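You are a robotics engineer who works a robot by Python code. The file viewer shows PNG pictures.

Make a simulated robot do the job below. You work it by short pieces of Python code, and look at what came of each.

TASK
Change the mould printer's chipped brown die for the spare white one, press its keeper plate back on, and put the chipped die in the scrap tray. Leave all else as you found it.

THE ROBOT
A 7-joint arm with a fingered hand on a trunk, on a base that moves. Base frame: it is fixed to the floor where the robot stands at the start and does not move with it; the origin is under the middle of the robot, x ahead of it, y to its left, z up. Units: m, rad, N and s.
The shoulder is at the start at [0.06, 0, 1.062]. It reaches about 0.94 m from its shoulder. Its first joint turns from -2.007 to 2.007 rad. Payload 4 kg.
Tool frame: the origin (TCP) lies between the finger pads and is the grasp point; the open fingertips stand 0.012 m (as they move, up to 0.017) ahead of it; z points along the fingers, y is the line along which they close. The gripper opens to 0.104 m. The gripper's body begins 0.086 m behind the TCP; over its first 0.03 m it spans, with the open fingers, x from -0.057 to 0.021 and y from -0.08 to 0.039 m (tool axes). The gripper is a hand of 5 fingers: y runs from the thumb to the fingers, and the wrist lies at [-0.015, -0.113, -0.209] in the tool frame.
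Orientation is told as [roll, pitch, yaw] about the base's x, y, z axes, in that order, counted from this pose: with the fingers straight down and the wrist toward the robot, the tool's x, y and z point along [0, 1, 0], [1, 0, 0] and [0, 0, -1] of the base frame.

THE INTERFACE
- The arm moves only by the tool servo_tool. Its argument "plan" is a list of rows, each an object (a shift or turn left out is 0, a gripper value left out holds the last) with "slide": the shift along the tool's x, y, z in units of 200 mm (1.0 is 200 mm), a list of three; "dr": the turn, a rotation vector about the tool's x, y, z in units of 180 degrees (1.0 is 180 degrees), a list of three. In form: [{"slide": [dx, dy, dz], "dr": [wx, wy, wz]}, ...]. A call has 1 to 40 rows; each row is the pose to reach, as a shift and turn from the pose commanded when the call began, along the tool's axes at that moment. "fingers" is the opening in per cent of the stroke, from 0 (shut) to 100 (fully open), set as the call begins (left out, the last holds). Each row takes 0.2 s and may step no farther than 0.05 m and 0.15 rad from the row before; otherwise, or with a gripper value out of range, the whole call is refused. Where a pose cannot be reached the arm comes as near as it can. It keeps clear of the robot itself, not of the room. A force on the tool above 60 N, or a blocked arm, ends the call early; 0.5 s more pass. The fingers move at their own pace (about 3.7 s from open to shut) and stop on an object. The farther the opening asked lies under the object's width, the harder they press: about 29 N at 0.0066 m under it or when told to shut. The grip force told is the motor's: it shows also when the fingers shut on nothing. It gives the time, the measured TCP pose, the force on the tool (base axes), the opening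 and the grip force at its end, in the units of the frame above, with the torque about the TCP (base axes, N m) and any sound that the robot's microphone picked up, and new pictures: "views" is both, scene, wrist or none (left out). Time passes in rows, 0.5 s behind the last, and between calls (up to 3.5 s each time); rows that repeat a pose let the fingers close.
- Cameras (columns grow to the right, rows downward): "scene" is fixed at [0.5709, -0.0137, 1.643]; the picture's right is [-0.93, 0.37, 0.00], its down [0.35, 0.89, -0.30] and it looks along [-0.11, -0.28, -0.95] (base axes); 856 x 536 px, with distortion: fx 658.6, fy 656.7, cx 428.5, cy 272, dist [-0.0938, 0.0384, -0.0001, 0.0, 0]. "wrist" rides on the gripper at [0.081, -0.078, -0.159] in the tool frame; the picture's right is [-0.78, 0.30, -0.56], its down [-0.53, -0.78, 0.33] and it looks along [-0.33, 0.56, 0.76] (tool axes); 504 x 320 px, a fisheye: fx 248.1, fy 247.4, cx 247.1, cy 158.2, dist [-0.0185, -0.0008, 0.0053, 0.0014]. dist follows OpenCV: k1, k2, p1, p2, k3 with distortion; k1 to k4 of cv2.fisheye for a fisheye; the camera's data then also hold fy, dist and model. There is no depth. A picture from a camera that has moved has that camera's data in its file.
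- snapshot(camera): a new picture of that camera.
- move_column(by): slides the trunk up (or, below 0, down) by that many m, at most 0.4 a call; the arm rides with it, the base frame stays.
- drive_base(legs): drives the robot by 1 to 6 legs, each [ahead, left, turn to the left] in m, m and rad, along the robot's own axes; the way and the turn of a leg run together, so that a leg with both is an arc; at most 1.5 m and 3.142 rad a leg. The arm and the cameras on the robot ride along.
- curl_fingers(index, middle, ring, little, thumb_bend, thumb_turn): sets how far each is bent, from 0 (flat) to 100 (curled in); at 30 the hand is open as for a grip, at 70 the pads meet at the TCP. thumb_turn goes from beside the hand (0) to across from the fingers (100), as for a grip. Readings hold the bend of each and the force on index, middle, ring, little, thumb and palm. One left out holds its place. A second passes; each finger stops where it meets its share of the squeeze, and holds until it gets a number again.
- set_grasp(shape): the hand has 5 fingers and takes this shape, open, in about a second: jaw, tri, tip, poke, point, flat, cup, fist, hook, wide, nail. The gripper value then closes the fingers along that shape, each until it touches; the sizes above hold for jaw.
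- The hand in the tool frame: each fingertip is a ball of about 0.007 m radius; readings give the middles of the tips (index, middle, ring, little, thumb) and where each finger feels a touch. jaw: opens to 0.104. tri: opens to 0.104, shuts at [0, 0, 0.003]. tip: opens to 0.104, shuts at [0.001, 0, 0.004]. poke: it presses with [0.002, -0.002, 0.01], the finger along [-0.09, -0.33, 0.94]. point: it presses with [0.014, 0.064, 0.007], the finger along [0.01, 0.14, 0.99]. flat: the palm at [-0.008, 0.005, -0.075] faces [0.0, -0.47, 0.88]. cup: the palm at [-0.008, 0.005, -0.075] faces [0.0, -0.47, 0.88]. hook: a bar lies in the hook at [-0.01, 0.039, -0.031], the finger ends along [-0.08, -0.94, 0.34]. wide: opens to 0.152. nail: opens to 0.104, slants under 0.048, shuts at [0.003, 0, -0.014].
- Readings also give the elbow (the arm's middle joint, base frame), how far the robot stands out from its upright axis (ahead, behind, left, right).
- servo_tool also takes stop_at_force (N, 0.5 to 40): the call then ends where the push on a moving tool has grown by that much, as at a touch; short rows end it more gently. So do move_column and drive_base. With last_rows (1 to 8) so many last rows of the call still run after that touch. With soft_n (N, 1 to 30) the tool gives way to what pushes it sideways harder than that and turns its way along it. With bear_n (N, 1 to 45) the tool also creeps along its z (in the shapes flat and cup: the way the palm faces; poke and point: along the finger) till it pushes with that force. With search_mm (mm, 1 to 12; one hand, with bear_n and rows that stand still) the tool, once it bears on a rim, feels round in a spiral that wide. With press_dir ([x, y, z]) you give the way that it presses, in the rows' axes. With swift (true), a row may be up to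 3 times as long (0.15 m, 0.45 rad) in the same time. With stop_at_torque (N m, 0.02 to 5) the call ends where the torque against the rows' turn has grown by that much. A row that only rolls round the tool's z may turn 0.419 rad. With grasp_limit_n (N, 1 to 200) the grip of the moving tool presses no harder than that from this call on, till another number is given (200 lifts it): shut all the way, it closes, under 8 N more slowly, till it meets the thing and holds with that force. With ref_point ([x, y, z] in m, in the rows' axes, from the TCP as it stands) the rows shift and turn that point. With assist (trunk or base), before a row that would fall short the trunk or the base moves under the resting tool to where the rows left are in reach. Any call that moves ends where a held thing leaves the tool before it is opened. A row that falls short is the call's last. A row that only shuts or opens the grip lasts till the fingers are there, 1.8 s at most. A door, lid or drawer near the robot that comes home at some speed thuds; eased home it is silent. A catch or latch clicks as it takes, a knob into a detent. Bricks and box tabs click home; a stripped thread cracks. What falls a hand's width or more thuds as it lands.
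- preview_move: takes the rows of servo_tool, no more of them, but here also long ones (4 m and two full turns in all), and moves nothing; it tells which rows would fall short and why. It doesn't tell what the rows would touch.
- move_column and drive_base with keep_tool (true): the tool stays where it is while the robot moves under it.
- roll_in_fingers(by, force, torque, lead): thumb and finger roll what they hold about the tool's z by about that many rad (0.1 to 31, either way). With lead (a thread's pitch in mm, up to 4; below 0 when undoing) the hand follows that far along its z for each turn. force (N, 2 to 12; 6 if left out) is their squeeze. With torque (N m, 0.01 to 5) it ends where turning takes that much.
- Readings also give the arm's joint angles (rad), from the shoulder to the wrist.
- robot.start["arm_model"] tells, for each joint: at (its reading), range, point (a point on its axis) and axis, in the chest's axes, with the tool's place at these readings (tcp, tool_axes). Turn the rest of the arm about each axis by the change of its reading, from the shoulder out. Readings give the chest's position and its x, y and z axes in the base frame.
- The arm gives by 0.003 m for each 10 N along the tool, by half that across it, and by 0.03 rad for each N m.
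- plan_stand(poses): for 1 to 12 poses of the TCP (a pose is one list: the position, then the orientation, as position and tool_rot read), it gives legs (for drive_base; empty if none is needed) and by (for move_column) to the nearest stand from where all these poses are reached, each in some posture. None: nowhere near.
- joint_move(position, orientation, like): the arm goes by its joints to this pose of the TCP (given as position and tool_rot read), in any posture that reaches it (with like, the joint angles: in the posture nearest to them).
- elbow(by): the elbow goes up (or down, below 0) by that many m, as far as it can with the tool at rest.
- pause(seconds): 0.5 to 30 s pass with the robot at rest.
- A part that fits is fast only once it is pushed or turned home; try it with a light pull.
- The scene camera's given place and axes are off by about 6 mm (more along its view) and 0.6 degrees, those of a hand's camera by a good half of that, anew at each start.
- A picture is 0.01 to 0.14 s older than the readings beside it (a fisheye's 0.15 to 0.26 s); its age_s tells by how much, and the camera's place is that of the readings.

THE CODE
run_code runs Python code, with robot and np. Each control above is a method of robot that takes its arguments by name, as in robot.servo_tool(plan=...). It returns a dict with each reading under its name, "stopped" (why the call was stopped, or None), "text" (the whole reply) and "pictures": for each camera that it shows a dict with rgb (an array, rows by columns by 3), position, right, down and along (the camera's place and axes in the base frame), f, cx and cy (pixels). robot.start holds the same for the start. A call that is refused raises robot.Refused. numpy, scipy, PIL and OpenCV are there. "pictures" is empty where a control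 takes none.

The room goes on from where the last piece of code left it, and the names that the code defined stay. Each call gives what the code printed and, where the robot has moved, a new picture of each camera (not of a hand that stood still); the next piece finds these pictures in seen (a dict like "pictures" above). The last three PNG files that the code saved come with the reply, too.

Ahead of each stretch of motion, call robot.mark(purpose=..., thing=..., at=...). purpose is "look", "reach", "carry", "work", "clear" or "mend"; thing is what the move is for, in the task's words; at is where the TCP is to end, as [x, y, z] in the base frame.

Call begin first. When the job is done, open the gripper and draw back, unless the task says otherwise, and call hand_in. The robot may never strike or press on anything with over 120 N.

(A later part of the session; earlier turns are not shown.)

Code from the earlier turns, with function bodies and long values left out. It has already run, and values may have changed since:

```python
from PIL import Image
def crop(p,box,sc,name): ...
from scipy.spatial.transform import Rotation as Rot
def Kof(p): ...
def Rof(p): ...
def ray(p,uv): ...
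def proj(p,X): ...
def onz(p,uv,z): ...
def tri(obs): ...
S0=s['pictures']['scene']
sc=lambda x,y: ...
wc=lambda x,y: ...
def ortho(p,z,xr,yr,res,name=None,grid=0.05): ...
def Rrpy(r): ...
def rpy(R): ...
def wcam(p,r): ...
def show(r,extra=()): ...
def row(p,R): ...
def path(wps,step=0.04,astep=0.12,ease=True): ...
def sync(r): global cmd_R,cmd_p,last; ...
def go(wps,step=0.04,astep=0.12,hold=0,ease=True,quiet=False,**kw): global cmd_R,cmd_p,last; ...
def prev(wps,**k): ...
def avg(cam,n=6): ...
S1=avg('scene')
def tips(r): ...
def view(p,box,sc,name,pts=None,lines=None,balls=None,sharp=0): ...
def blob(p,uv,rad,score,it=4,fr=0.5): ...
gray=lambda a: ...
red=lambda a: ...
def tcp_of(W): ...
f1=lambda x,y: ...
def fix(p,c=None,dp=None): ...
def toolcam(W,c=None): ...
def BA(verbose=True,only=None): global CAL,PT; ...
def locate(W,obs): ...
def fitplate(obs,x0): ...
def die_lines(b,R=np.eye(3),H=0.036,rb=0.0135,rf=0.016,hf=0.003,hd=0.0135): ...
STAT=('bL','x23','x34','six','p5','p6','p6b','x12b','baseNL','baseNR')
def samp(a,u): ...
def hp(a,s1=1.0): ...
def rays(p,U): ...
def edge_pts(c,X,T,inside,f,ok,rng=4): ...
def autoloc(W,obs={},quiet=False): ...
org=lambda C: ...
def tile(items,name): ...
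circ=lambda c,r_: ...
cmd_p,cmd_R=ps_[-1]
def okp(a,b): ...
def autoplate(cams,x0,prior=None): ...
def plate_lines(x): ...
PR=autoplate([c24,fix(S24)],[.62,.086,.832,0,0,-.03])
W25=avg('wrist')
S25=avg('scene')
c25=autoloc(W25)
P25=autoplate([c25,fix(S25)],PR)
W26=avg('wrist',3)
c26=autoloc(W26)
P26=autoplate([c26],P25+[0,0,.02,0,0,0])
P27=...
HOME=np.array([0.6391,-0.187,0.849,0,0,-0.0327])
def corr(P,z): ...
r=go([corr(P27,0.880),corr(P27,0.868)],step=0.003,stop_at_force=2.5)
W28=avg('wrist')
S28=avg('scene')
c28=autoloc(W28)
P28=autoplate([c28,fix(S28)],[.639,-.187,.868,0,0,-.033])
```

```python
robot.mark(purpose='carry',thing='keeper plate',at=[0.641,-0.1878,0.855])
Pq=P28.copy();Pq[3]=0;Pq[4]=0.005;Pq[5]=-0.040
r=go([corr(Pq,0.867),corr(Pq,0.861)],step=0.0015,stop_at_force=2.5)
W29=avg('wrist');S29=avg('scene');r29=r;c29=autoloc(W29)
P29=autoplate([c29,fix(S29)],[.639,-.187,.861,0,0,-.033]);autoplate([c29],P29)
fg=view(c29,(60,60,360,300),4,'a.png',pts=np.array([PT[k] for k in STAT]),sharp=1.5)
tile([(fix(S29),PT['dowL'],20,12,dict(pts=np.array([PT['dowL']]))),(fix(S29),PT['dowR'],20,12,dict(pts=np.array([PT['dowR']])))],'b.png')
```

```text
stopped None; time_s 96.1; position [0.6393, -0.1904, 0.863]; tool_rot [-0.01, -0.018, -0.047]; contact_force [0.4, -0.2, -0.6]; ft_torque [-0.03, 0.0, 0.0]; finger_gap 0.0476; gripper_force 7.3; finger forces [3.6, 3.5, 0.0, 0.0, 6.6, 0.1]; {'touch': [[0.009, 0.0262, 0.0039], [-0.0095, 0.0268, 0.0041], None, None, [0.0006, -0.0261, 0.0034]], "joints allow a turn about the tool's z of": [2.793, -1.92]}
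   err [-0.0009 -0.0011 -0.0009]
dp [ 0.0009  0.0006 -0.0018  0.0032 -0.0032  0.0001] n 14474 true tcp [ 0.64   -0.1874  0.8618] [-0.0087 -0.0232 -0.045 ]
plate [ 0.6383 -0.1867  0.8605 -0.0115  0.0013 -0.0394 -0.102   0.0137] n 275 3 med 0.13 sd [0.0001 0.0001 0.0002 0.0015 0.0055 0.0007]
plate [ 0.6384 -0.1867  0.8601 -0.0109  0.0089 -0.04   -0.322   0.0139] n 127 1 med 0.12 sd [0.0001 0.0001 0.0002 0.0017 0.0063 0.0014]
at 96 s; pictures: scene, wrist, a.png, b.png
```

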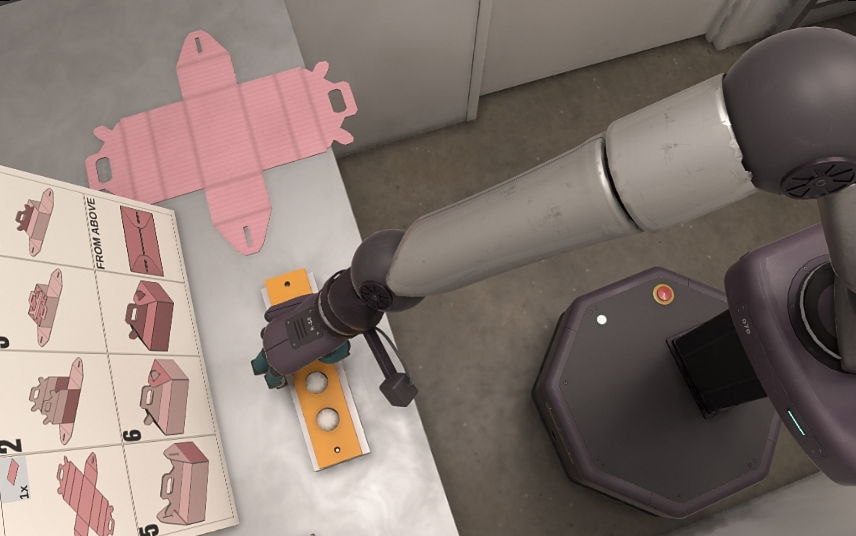

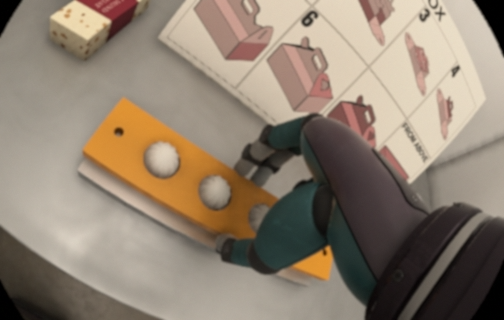

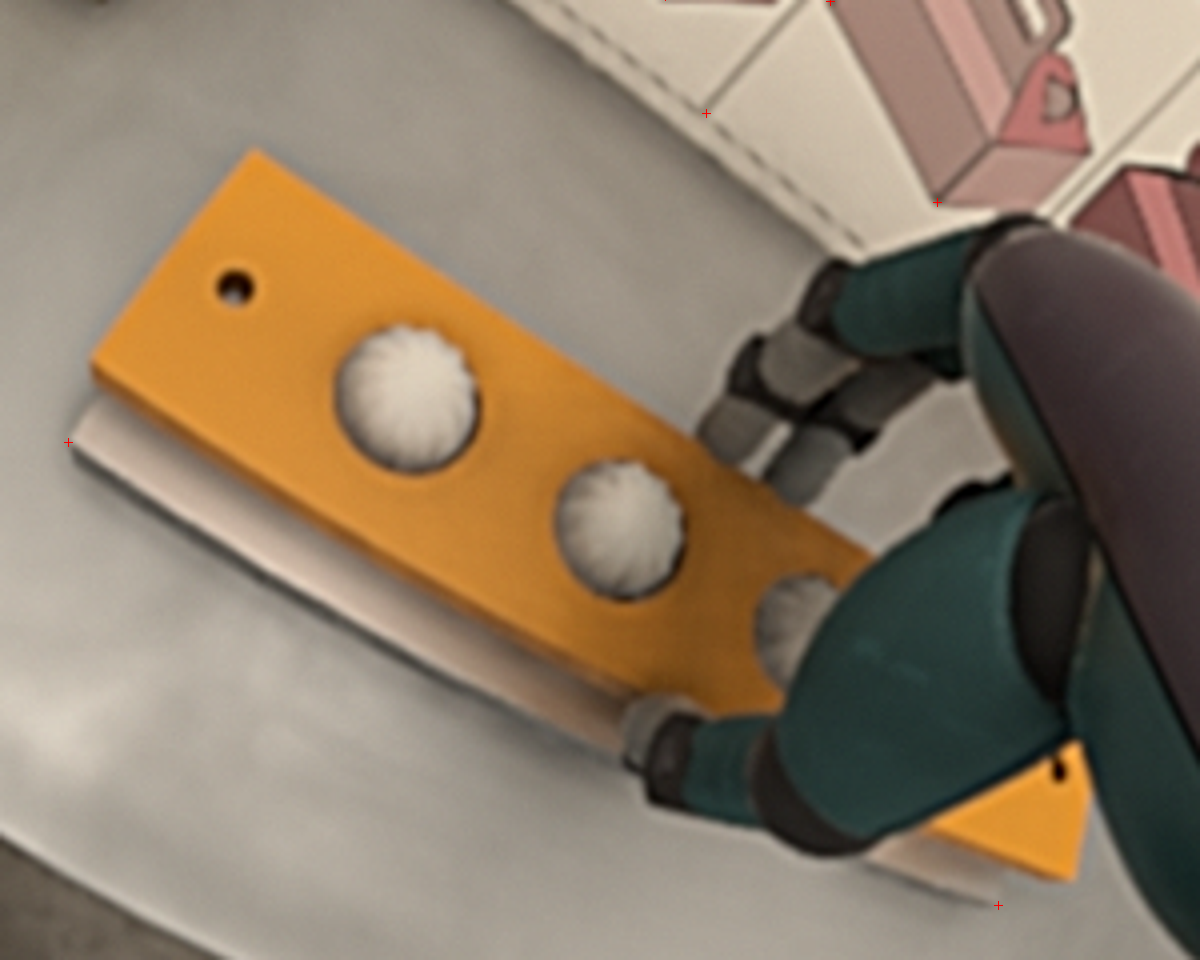

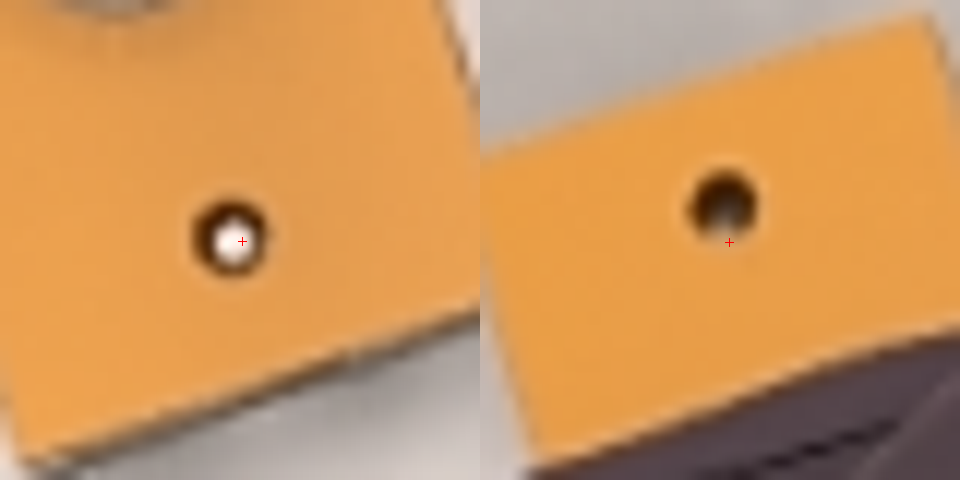

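```python
robot.mark(purpose='carry',thing='keeper plate',at=[0.6405,-0.188,0.853])
Pq=P29.copy();Pq[0]=0.6386;Pq[1]=-0.187;Pq[3]=-0.008;Pq[4]=0
r=go([corr(Pq,0.8598),corr(Pq,0.848)],step=0.0015,stop_at_force=4)
W30=avg('wrist');S30=avg('scene');r30=r;c30=autoloc(W30)
P30=autoplate([c30,fix(S30)],[.639,-.187,r['position'][2]-.003,0,0,-.033]);autoplate([c30],P30)
fg=view(c30,(60,60,360,300),4,'a.png',pts=np.array([PT[k] for k in STAT]),sharp=1.5)
tile([(fix(S),PT[k],16,12,{}) for S in(S30,S1) for k in('dowL','dowR')],'b.png')
```

```text
stopped None; time_s 98.4; position [0.6412, -0.188, 0.8525]; tool_rot [-0.011, -0.017, -0.038]; contact_force [-0.2, 0.1, 1.6]; ft_torque [-0.01, -0.09, -0.02]; finger_gap 0.0468; gripper_force 6.9; finger forces [3.2, 3.7, 0.0, 0.0, 6.8, 0.0]; {'touch': [[0.009, 0.0256, 0.0044], [-0.0092, 0.026, 0.0047], None, None, [-0.001, -0.0257, 0.0027]], "joints allow a turn about the tool's z of": [2.793, -1.92], 'heard': 'snap'}
   err [0.0005 0.0013 0.0012]
dp [-0.0004  0.0002 -0.0005  0.0025 -0.0023  0.0003] n 13908 true tcp [ 0.6412 -0.1871  0.8514] [-0.0089 -0.0228 -0.0376]
plate [ 0.6395 -0.1865  0.8497  0.0017  0.0072 -0.0294 -0.3314  0.014 ] n 265 3 med 0.12 sd [0.0001 0.0001 0.0002 0.0016 0.0057 0.0008]
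plate [ 0.6397 -0.1865  0.8491  0.0025  0.0157 -0.029  -0.609   0.0142] n 123 1 med 0.1 sd [0.0002 0.0001 0.0003 0.0017 0.007  0.0014]
at 98 s; pictures: scene, wrist, a.png, b.png
```

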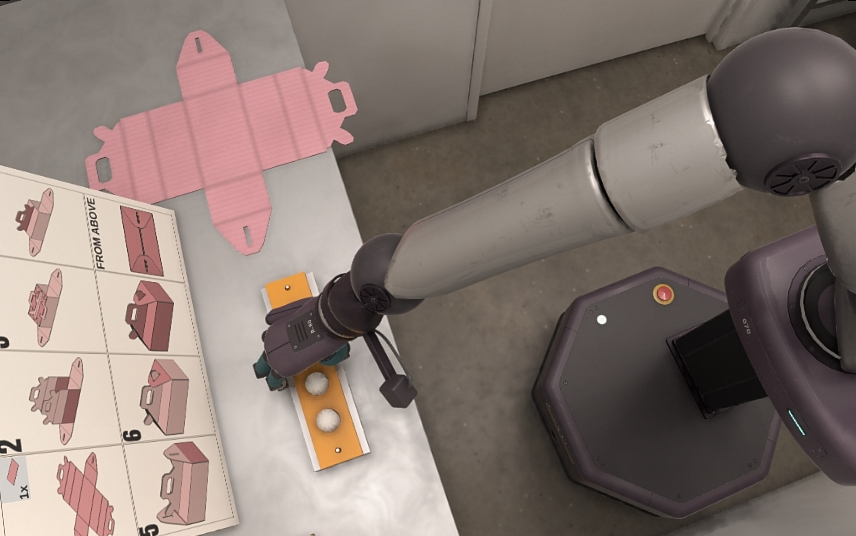

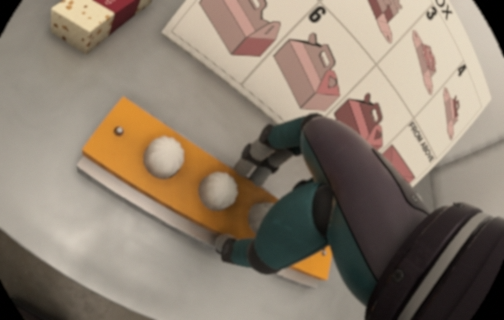

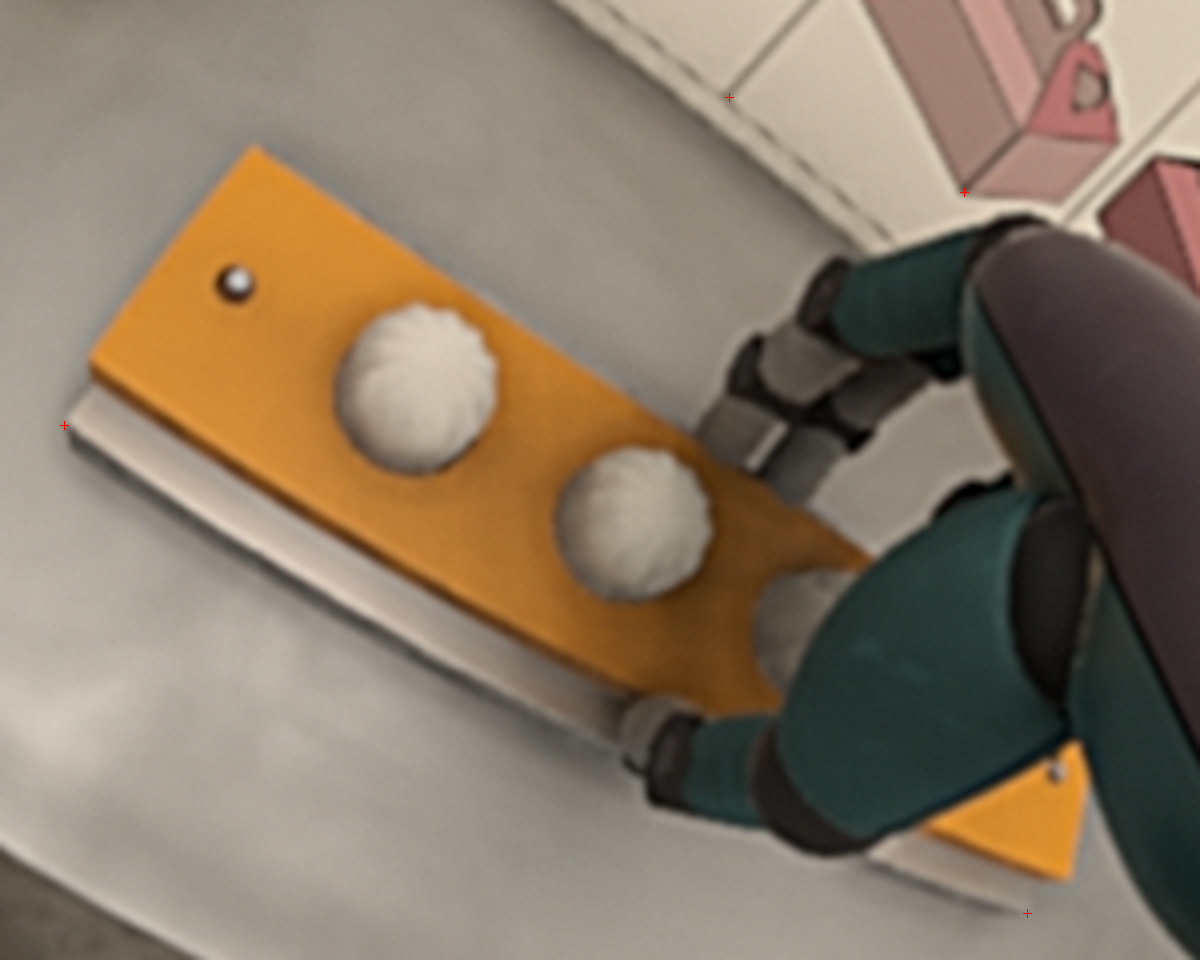

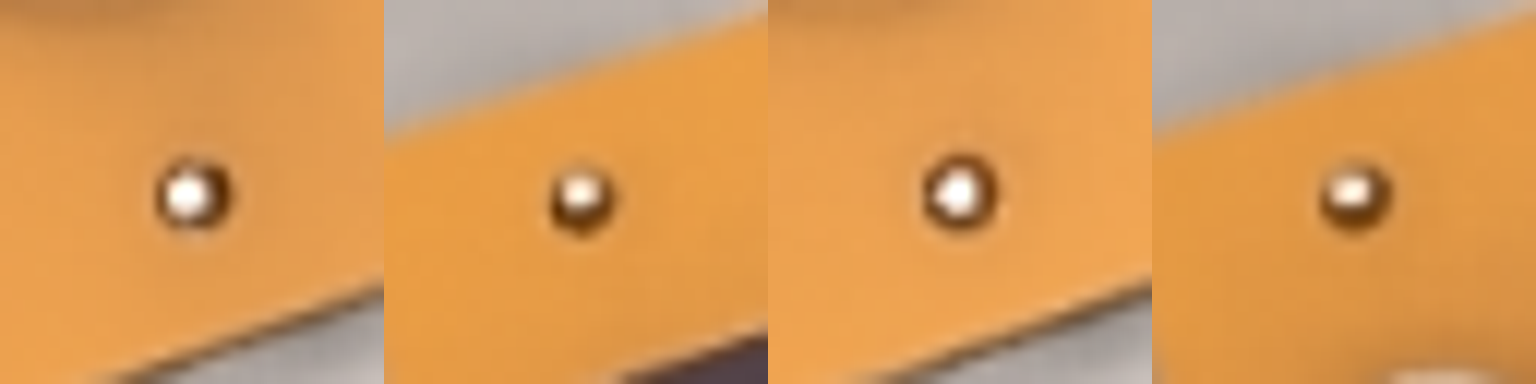

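```python
robot.mark(purpose='work',thing='keeper plate',at=[0.641,-0.1875,0.850])
p_keep=cmd_p.copy();R_keep=cmd_R.copy()
ps_=[(cmd_p,cmd_R)]*2+path([(cmd_p+[-0.0005,-0.0003,-0.005],None)],step=0.001)
ps_+=[ps_[-1]]*2
r=robot.servo_tool(plan=[row(p,R) for p,R in ps_],grasp_limit_n=16,stop_at_force=16);show(r);last=r
if r['stopped']: sync(r)
else: cmd_p,cmd_R=ps_[-1]
print(r['fingertips'])
W31=avg('wrist');S31=avg('scene');r31=r;c31=autoloc(W31)
P31=autoplate([c31,fix(S31)],P30);autoplate([c31],P31)
fg=view(c31,(60,60,360,300),4,'a.png',pts=np.array([PT[k] for k in STAT]),sharp=1.5)
tile([(fix(S),PT[k],16,12,{}) for S in(S31,S1) for k in('dowL','dowR')],'b.png')
```

```text
stopped None; time_s 100.7; position [0.6399, -0.1895, 0.8516]; tool_rot [-0.011, -0.015, -0.038]; contact_force [1.5, 0.4, 9.0]; ft_torque [0.03, 0.12, 0.01]; finger_gap 0.0455; gripper_force 15.7; finger forces [8.5, 8.8, 0.1, 0.0, 20.5, 0.1]; {'mean force': [1.75, 0.11, 9.4], 'touch': [[0.0087, 0.0261, 0.0038], [-0.009, 0.0261, 0.004], None, None, [0.0006, -0.0279, 0.0047]], "joints allow a turn about the tool's z of": [2.793, -1.92]}
[[0.009, 0.0296, 0.0043], [-0.0093, 0.0308, 0.0044], [-0.0249, -0.0038, -0.0653], [-0.0368, -0.0053, -0.0699], [-0.0004, -0.0311, 0.0027]]
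dp [ 0.0005  0.0005 -0.0019  0.0035 -0.0037  0.0004] n 13752 true tcp [ 0.6409 -0.1874  0.8497] [-0.0089 -0.0223 -0.0368]
plate [ 0.6396 -0.1869  0.8486  0.0007  0.0054 -0.0291 -0.3682  0.014 ] n 262 3 med 0.13 sd [0.0001 0.0001 0.0002 0.0016 0.0057 0.0008]
plate [ 0.6398 -0.1869  0.848   0.0013  0.0129 -0.029  -0.6241  0.0142] n 121 1 med 0.1 sd [0.0001 0.0001 0.0003 0.0018 0.0067 0.0014]
at 101 s; pictures: scene, wrist, a.png, b.png
```

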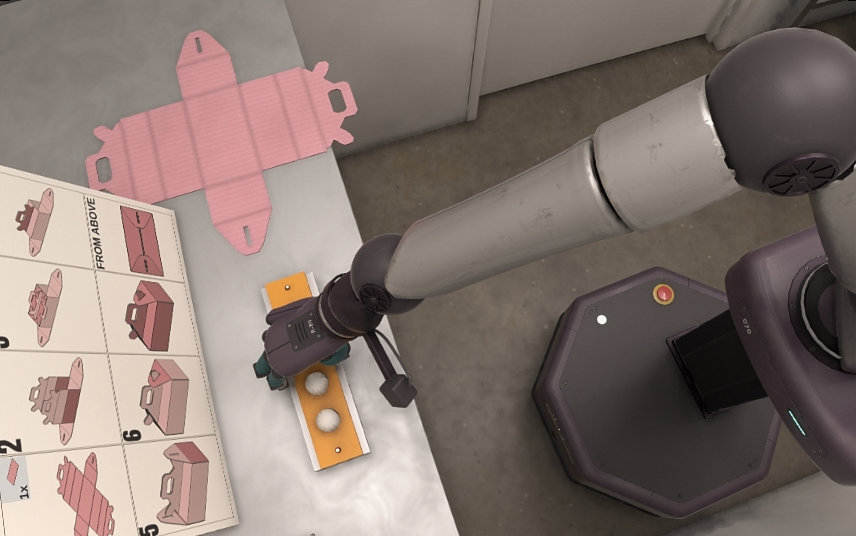

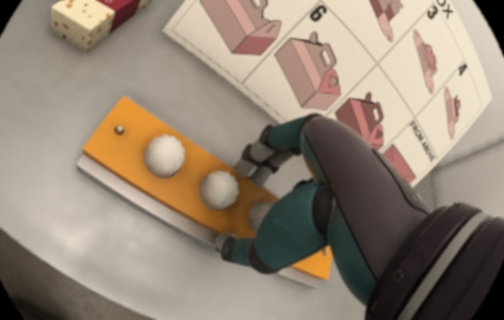

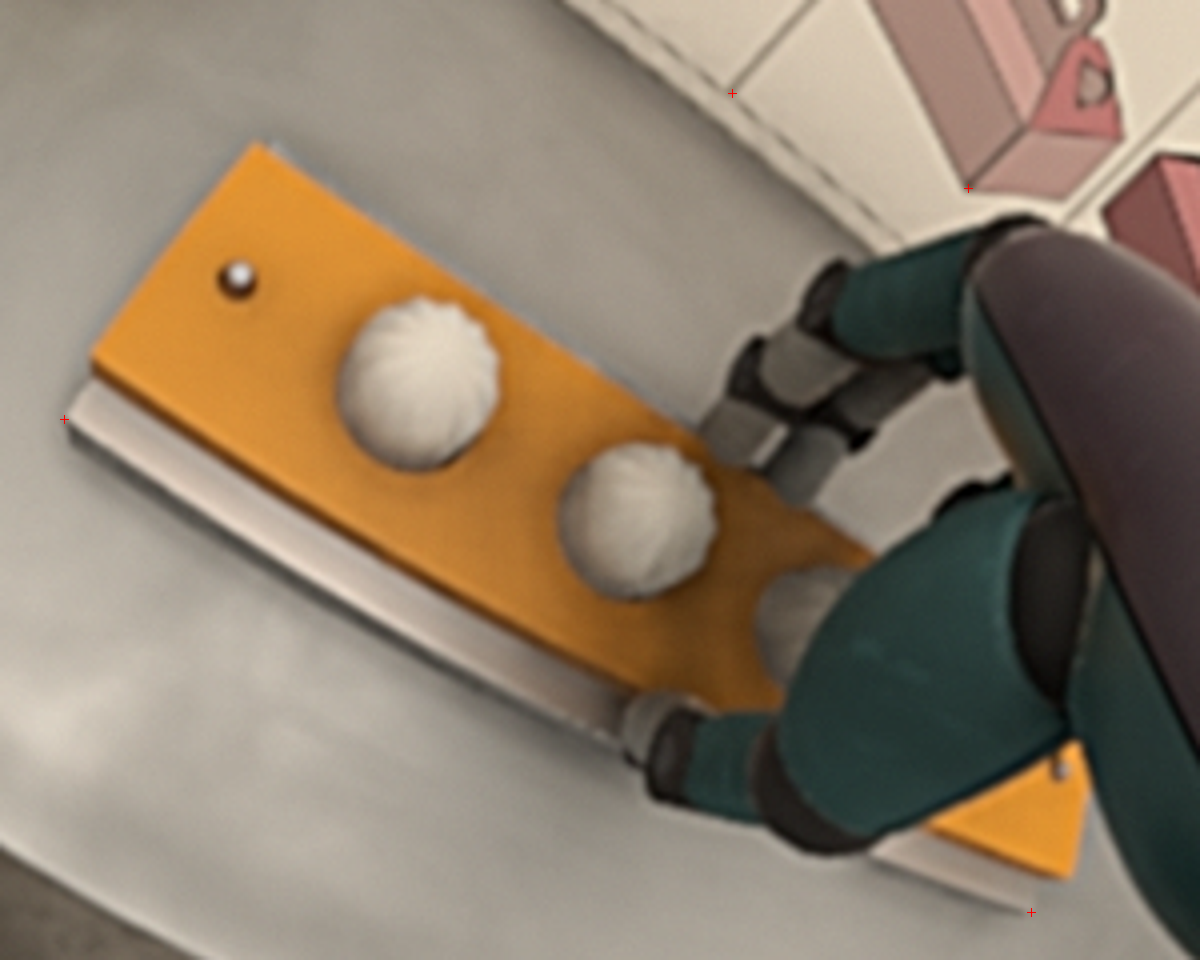

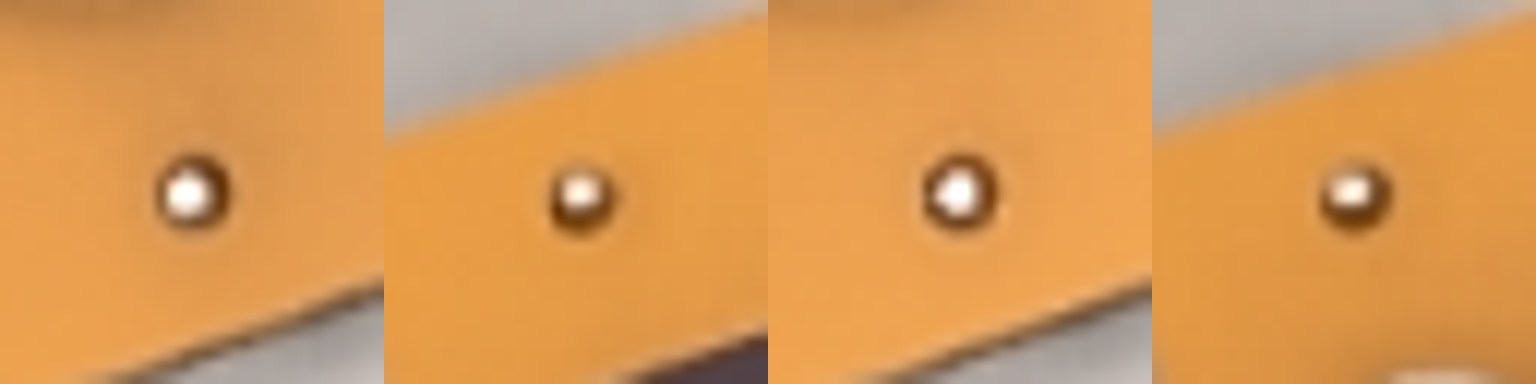

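```python
robot.mark(purpose='work',thing='keeper plate',at=[0.641,-0.1875,0.852])
r=go([(cmd_p+[0,0,0.005],None)],step=0.0015,hold=3)
for i in range(2):
    fz=r['mean force'][2]
    if fz<-2.7: break
    r=go([(cmd_p+[0,0,min(0.001,(3.3+fz)/2200)],None)],hold=3)
W32=avg('wrist');S32=avg('scene');r32=r;c32=autoloc(W32)
P32=autoplate([c32,fix(S32)],P31);autoplate([c32],P32);print(cmd_p)
```

```text
stopped None; time_s 102.4; position [0.6396, -0.1895, 0.852]; tool_rot [-0.011, -0.015, -0.038]; contact_force [3.8, 0.0, -0.6]; ft_torque [0.01, -0.04, -0.01]; finger_gap 0.0456; gripper_force 16.4; finger forces [8.7, 9.2, 0.0, 0.0, 14.0, 0.0]; {'mean force': [3.43, -0.42, 0.23], 'touch': [[0.009, 0.0263, 0.004], [-0.0098, 0.0258, 0.004], None, None, [-0.0004, -0.0255, 0.0025]], "joints allow a turn about the tool's z of": [2.793, -1.92]}
   err [-0.0006  0.0001  0.0007]
stopped None; time_s 103.3; position [0.6398, -0.1894, 0.8521]; tool_rot [-0.011, -0.015, -0.038]; contact_force [1.8, -0.5, -1.0]; ft_torque [-0.01, -0.04, -0.02]; finger_gap 0.0455; gripper_force 16.1; finger forces [8.0, 8.5, 0.0, 0.0, 14.7, 0.0]; {'mean force': [2.32, -0.3, -0.5], 'touch': [[0.0098, 0.0258, 0.0033], [-0.0087, 0.0258, 0.0037], None, None, [-0.0001, -0.0262, 0.0032]], "joints allow a turn about the tool's z of": [2.793, -1.92]}
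   err [-0.0004  0.0002 -0.0002]
stopped None; time_s 104.2; position [0.6405, -0.1892, 0.8517]; tool_rot [-0.011, -0.015, -0.038]; contact_force [2.9, 0.4, -2.7]; ft_torque [-0.01, 0.0, -0.03]; finger_gap 0.0457; gripper_force 16.5; finger forces [8.1, 8.5, 0.0, 0.0, 14.4, 0.1]; {'mean force': [3.38, 0.25, -2.54], 'touch': [[0.0084, 0.0259, 0.0048], [-0.0085, 0.0264, 0.0037], None, None, [0.0005, -0.0252, 0.0028]], "joints allow a turn about the tool's z of": [2.793, -1.92]}
   err [ 0.0003  0.0004 -0.0016]
dp [-0.0001  0.0007 -0.0024  0.0027 -0.0046  0.0008] n 13788 true tcp [ 0.6406 -0.1874  0.8505] [-0.0085 -0.0222 -0.0366]
plate [ 0.6396 -0.1869  0.8487  0.001   0.005  -0.0293 -0.3421  0.014 ] n 265 3 med 0.11 sd [0.0001 0.0001 0.0002 0.0016 0.0056 0.0008]
plate [ 0.6399 -0.1869  0.848   0.0014  0.0146 -0.0292 -0.6525  0.0143] n 122 1 med 0.1 sd [0.0002 0.0001 0.0003 0.0018 0.0067 0.0014]
[ 0.6402 -0.1896  0.8533]
at 104 s; pictures: scene, wrist
```

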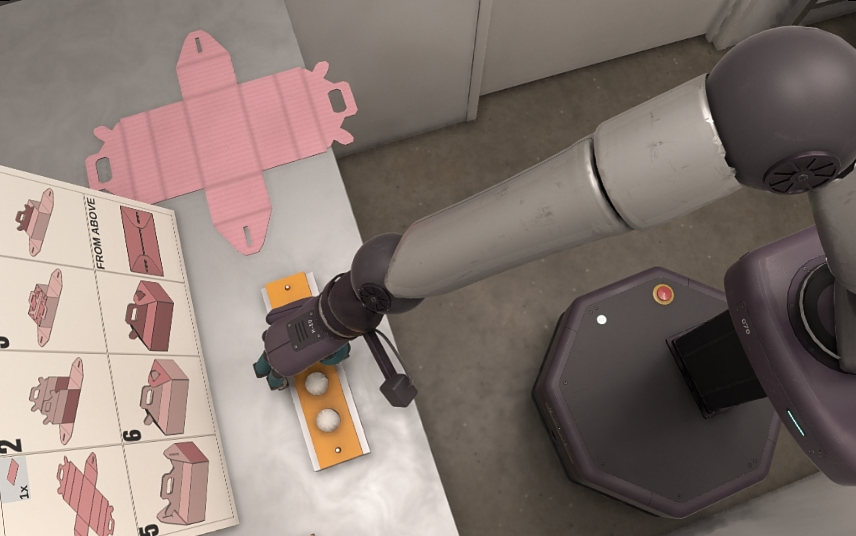

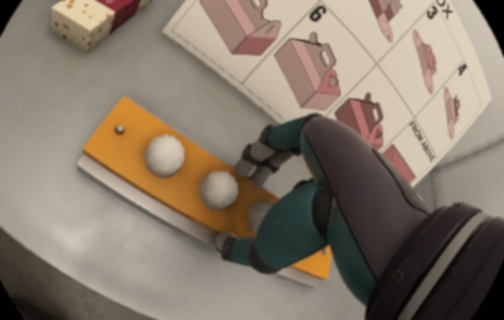

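```python
robot.mark(purpose='work',thing='keeper plate',at=[0.641,-0.1875,0.852])
r=go([(cmd_p+[0.001,0,0.0007],None)],hold=4)
W33=avg('wrist');S33=avg('scene');r33=r;c33=autoloc(W33)
P33=autoplate([c33,fix(S33)],P31);autoplate([c33],P33);print(cmd_p)
```

```text
stopped None; time_s 105.7; position [0.6406, -0.1894, 0.8527]; tool_rot [-0.004, -0.015, -0.036]; contact_force [-1.0, -0.3, -4.3]; ft_torque [-0.03, 0.03, 0.06]; finger_gap 0.0447; gripper_force 16.5; finger forces [7.2, 7.4, 0.0, 0.0, 15.6, 0.0]; {'mean force': [-0.79, -0.15, -5.04], 'touch': [[0.0091, 0.0264, 0.0034], [-0.0088, 0.0272, 0.0035], None, None, [-0.0003, -0.026, 0.0029]], "joints allow a turn about the tool's z of": [2.793, -1.92]}
   err [-0.0006  0.0002 -0.0013]
dp [ 0.0008  0.0005 -0.0013 -0.0031 -0.0025  0.0014] n 13824 true tcp [ 0.6413 -0.1877  0.8509] [-0.0082 -0.0206 -0.0354]
plate [ 0.6396 -0.1869  0.8486  0.0005  0.0049 -0.0295 -0.3269  0.014 ] n 264 3 med 0.14 sd [0.0001 0.0001 0.0002 0.0015 0.0057 0.0008]
plate [ 0.6397 -0.1868  0.8481  0.0009  0.0124 -0.0297 -0.582   0.0142] n 123 1 med 0.1 sd [0.0002 0.0001 0.0003 0.0018 0.0076 0.0014]
[ 0.6412 -0.1896  0.854 ]
at 106 s; pictures: scene, wrist
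```

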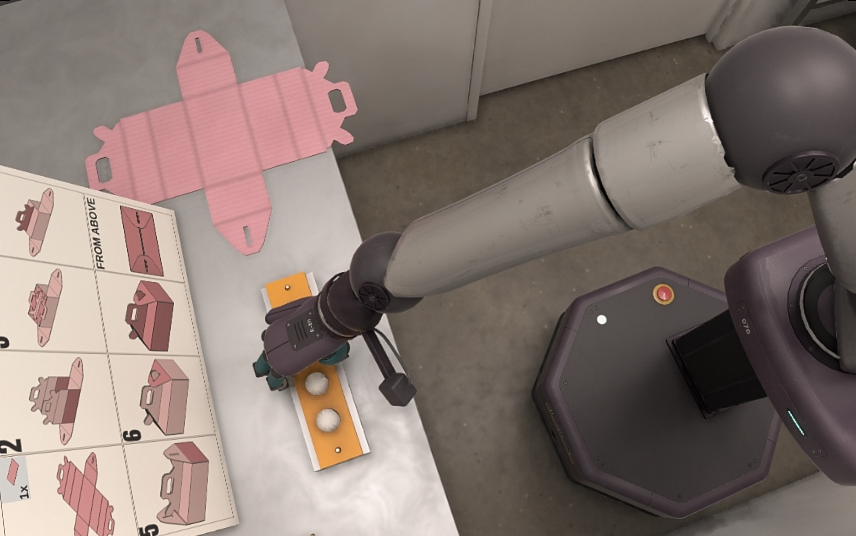

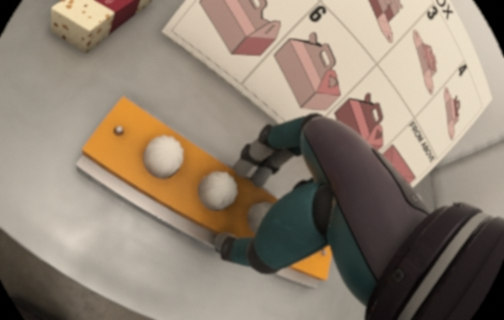

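```python
robot.mark(purpose='clear',thing='keeper plate',at=[0.50,-0.19,1.0])
lo=(cmd_p+[0,0,-0.0015],cmd_R)
ps_=[lo]*4+path([(cmd_p+[0,0,0.05],None),((0.60,-0.19,0.955),(0,0,-0.02)),((0.50,-0.19,1.0),(0,0,0))],step=0.025)
r=robot.servo_tool(plan=[row(p,R) for p,R in ps_],fingers=100);show(r);cmd_p,cmd_R=ps_[-1]
W34=avg('wrist');S34=avg('scene')
view(S34,(230,250,430,536),4,'a.png')
view(W34,(0,0,330,260),4,'b.png',sharp=1.2)
Image.fromarray(np.clip(abs(S34['rgb'].astype(int)-S0['rgb'].astype(int))*3,0,255).astype(np.uint8)).save('c.png')
```

```text
stopped None; time_s 109.3; position [0.5008, -0.189, 0.9989]; tool_rot [0.001, -0.003, 0.001]; contact_force [-0.1, 0.1, -0.1]; ft_torque [-0.02, 0.01, 0.01]; finger_gap 0.0975; gripper_force 0.1; finger forces [0.0, 0.0, 0.0, 0.1, 0.1, 0.0]; {"joints allow a turn about the tool's z of": [0.349, -2.967]}
at 110 s; pictures: scene, wrist, a.png, b.png, c.png
```

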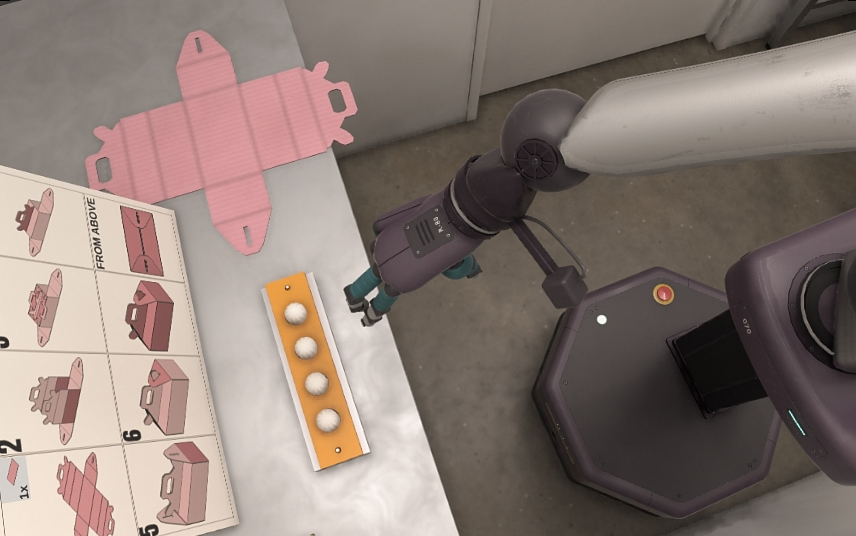

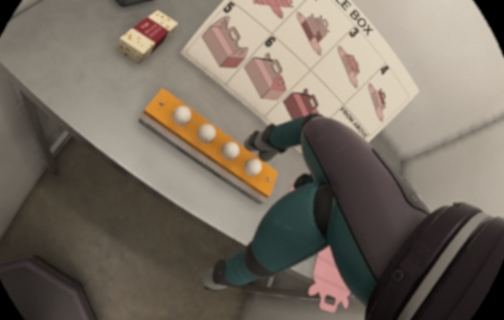

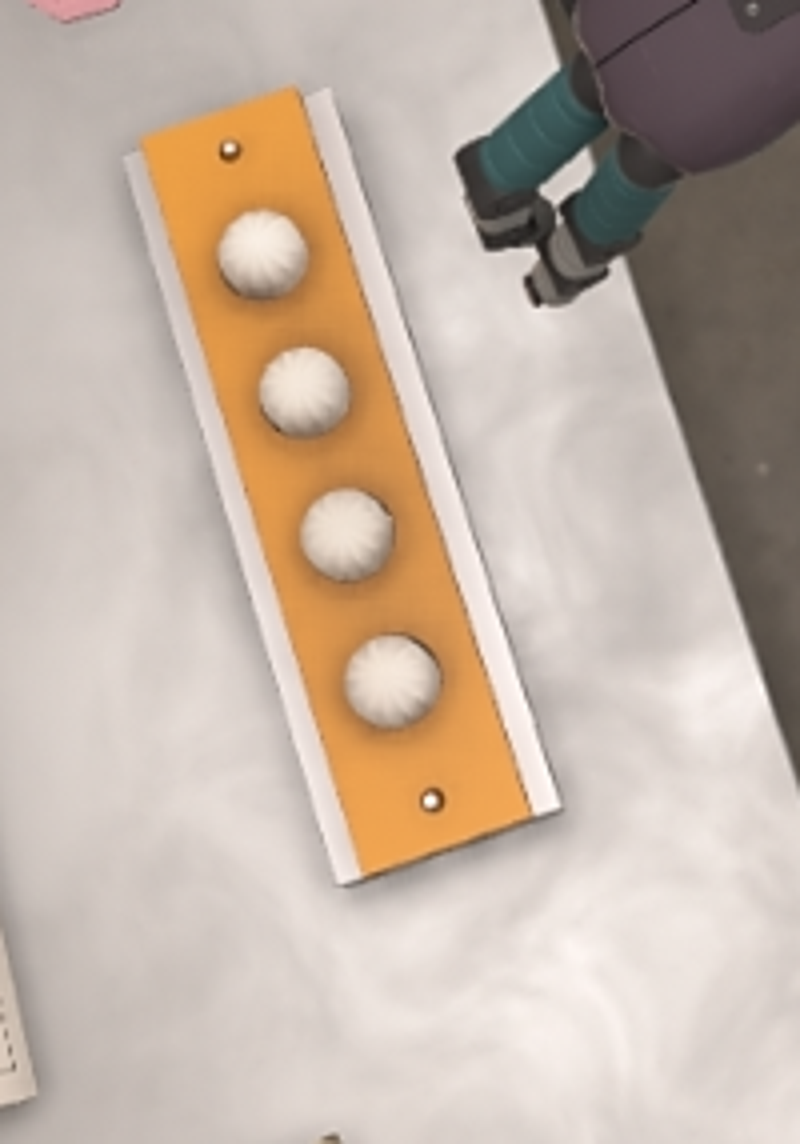

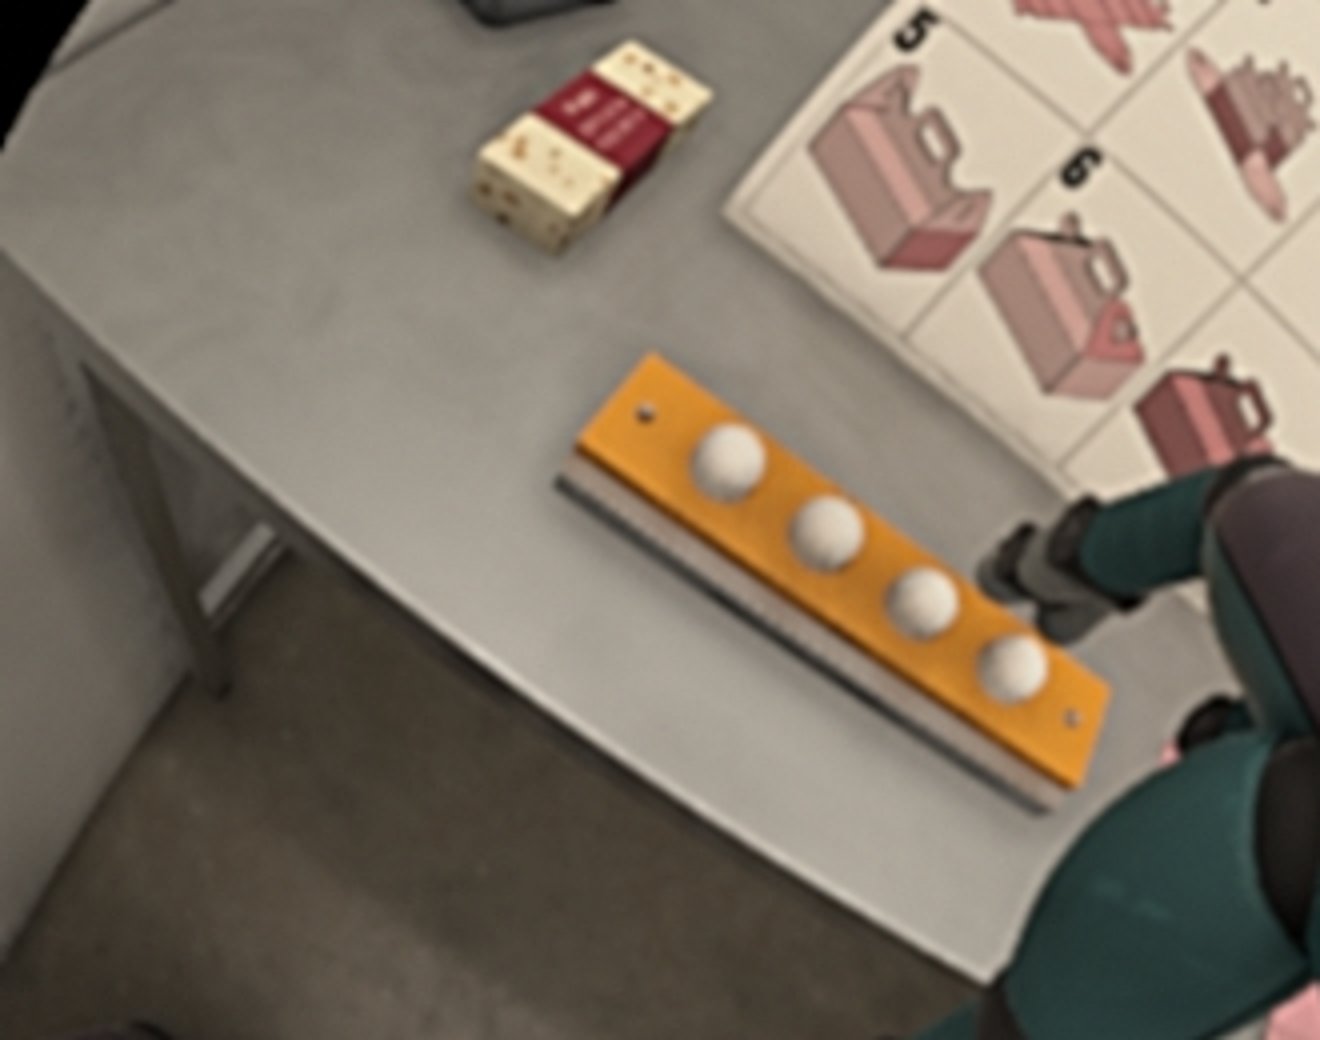

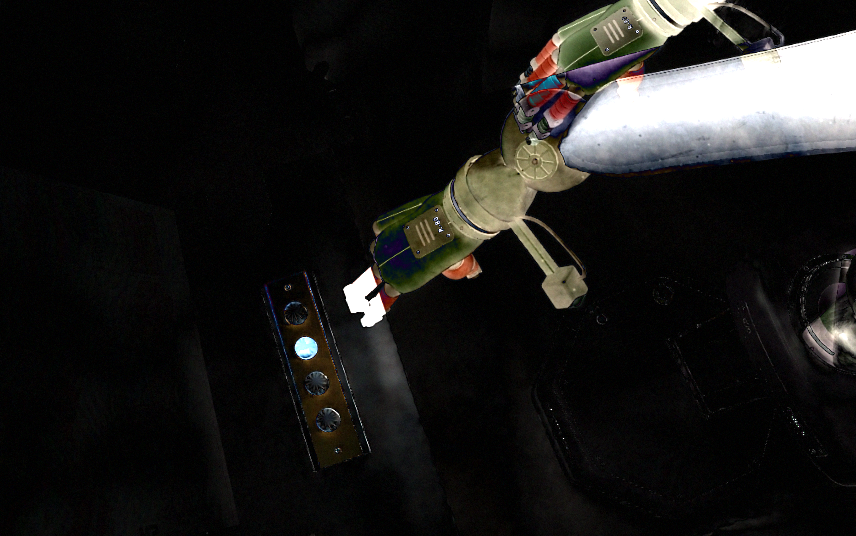

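Request:
hand_in()

```text
Handed in.
```

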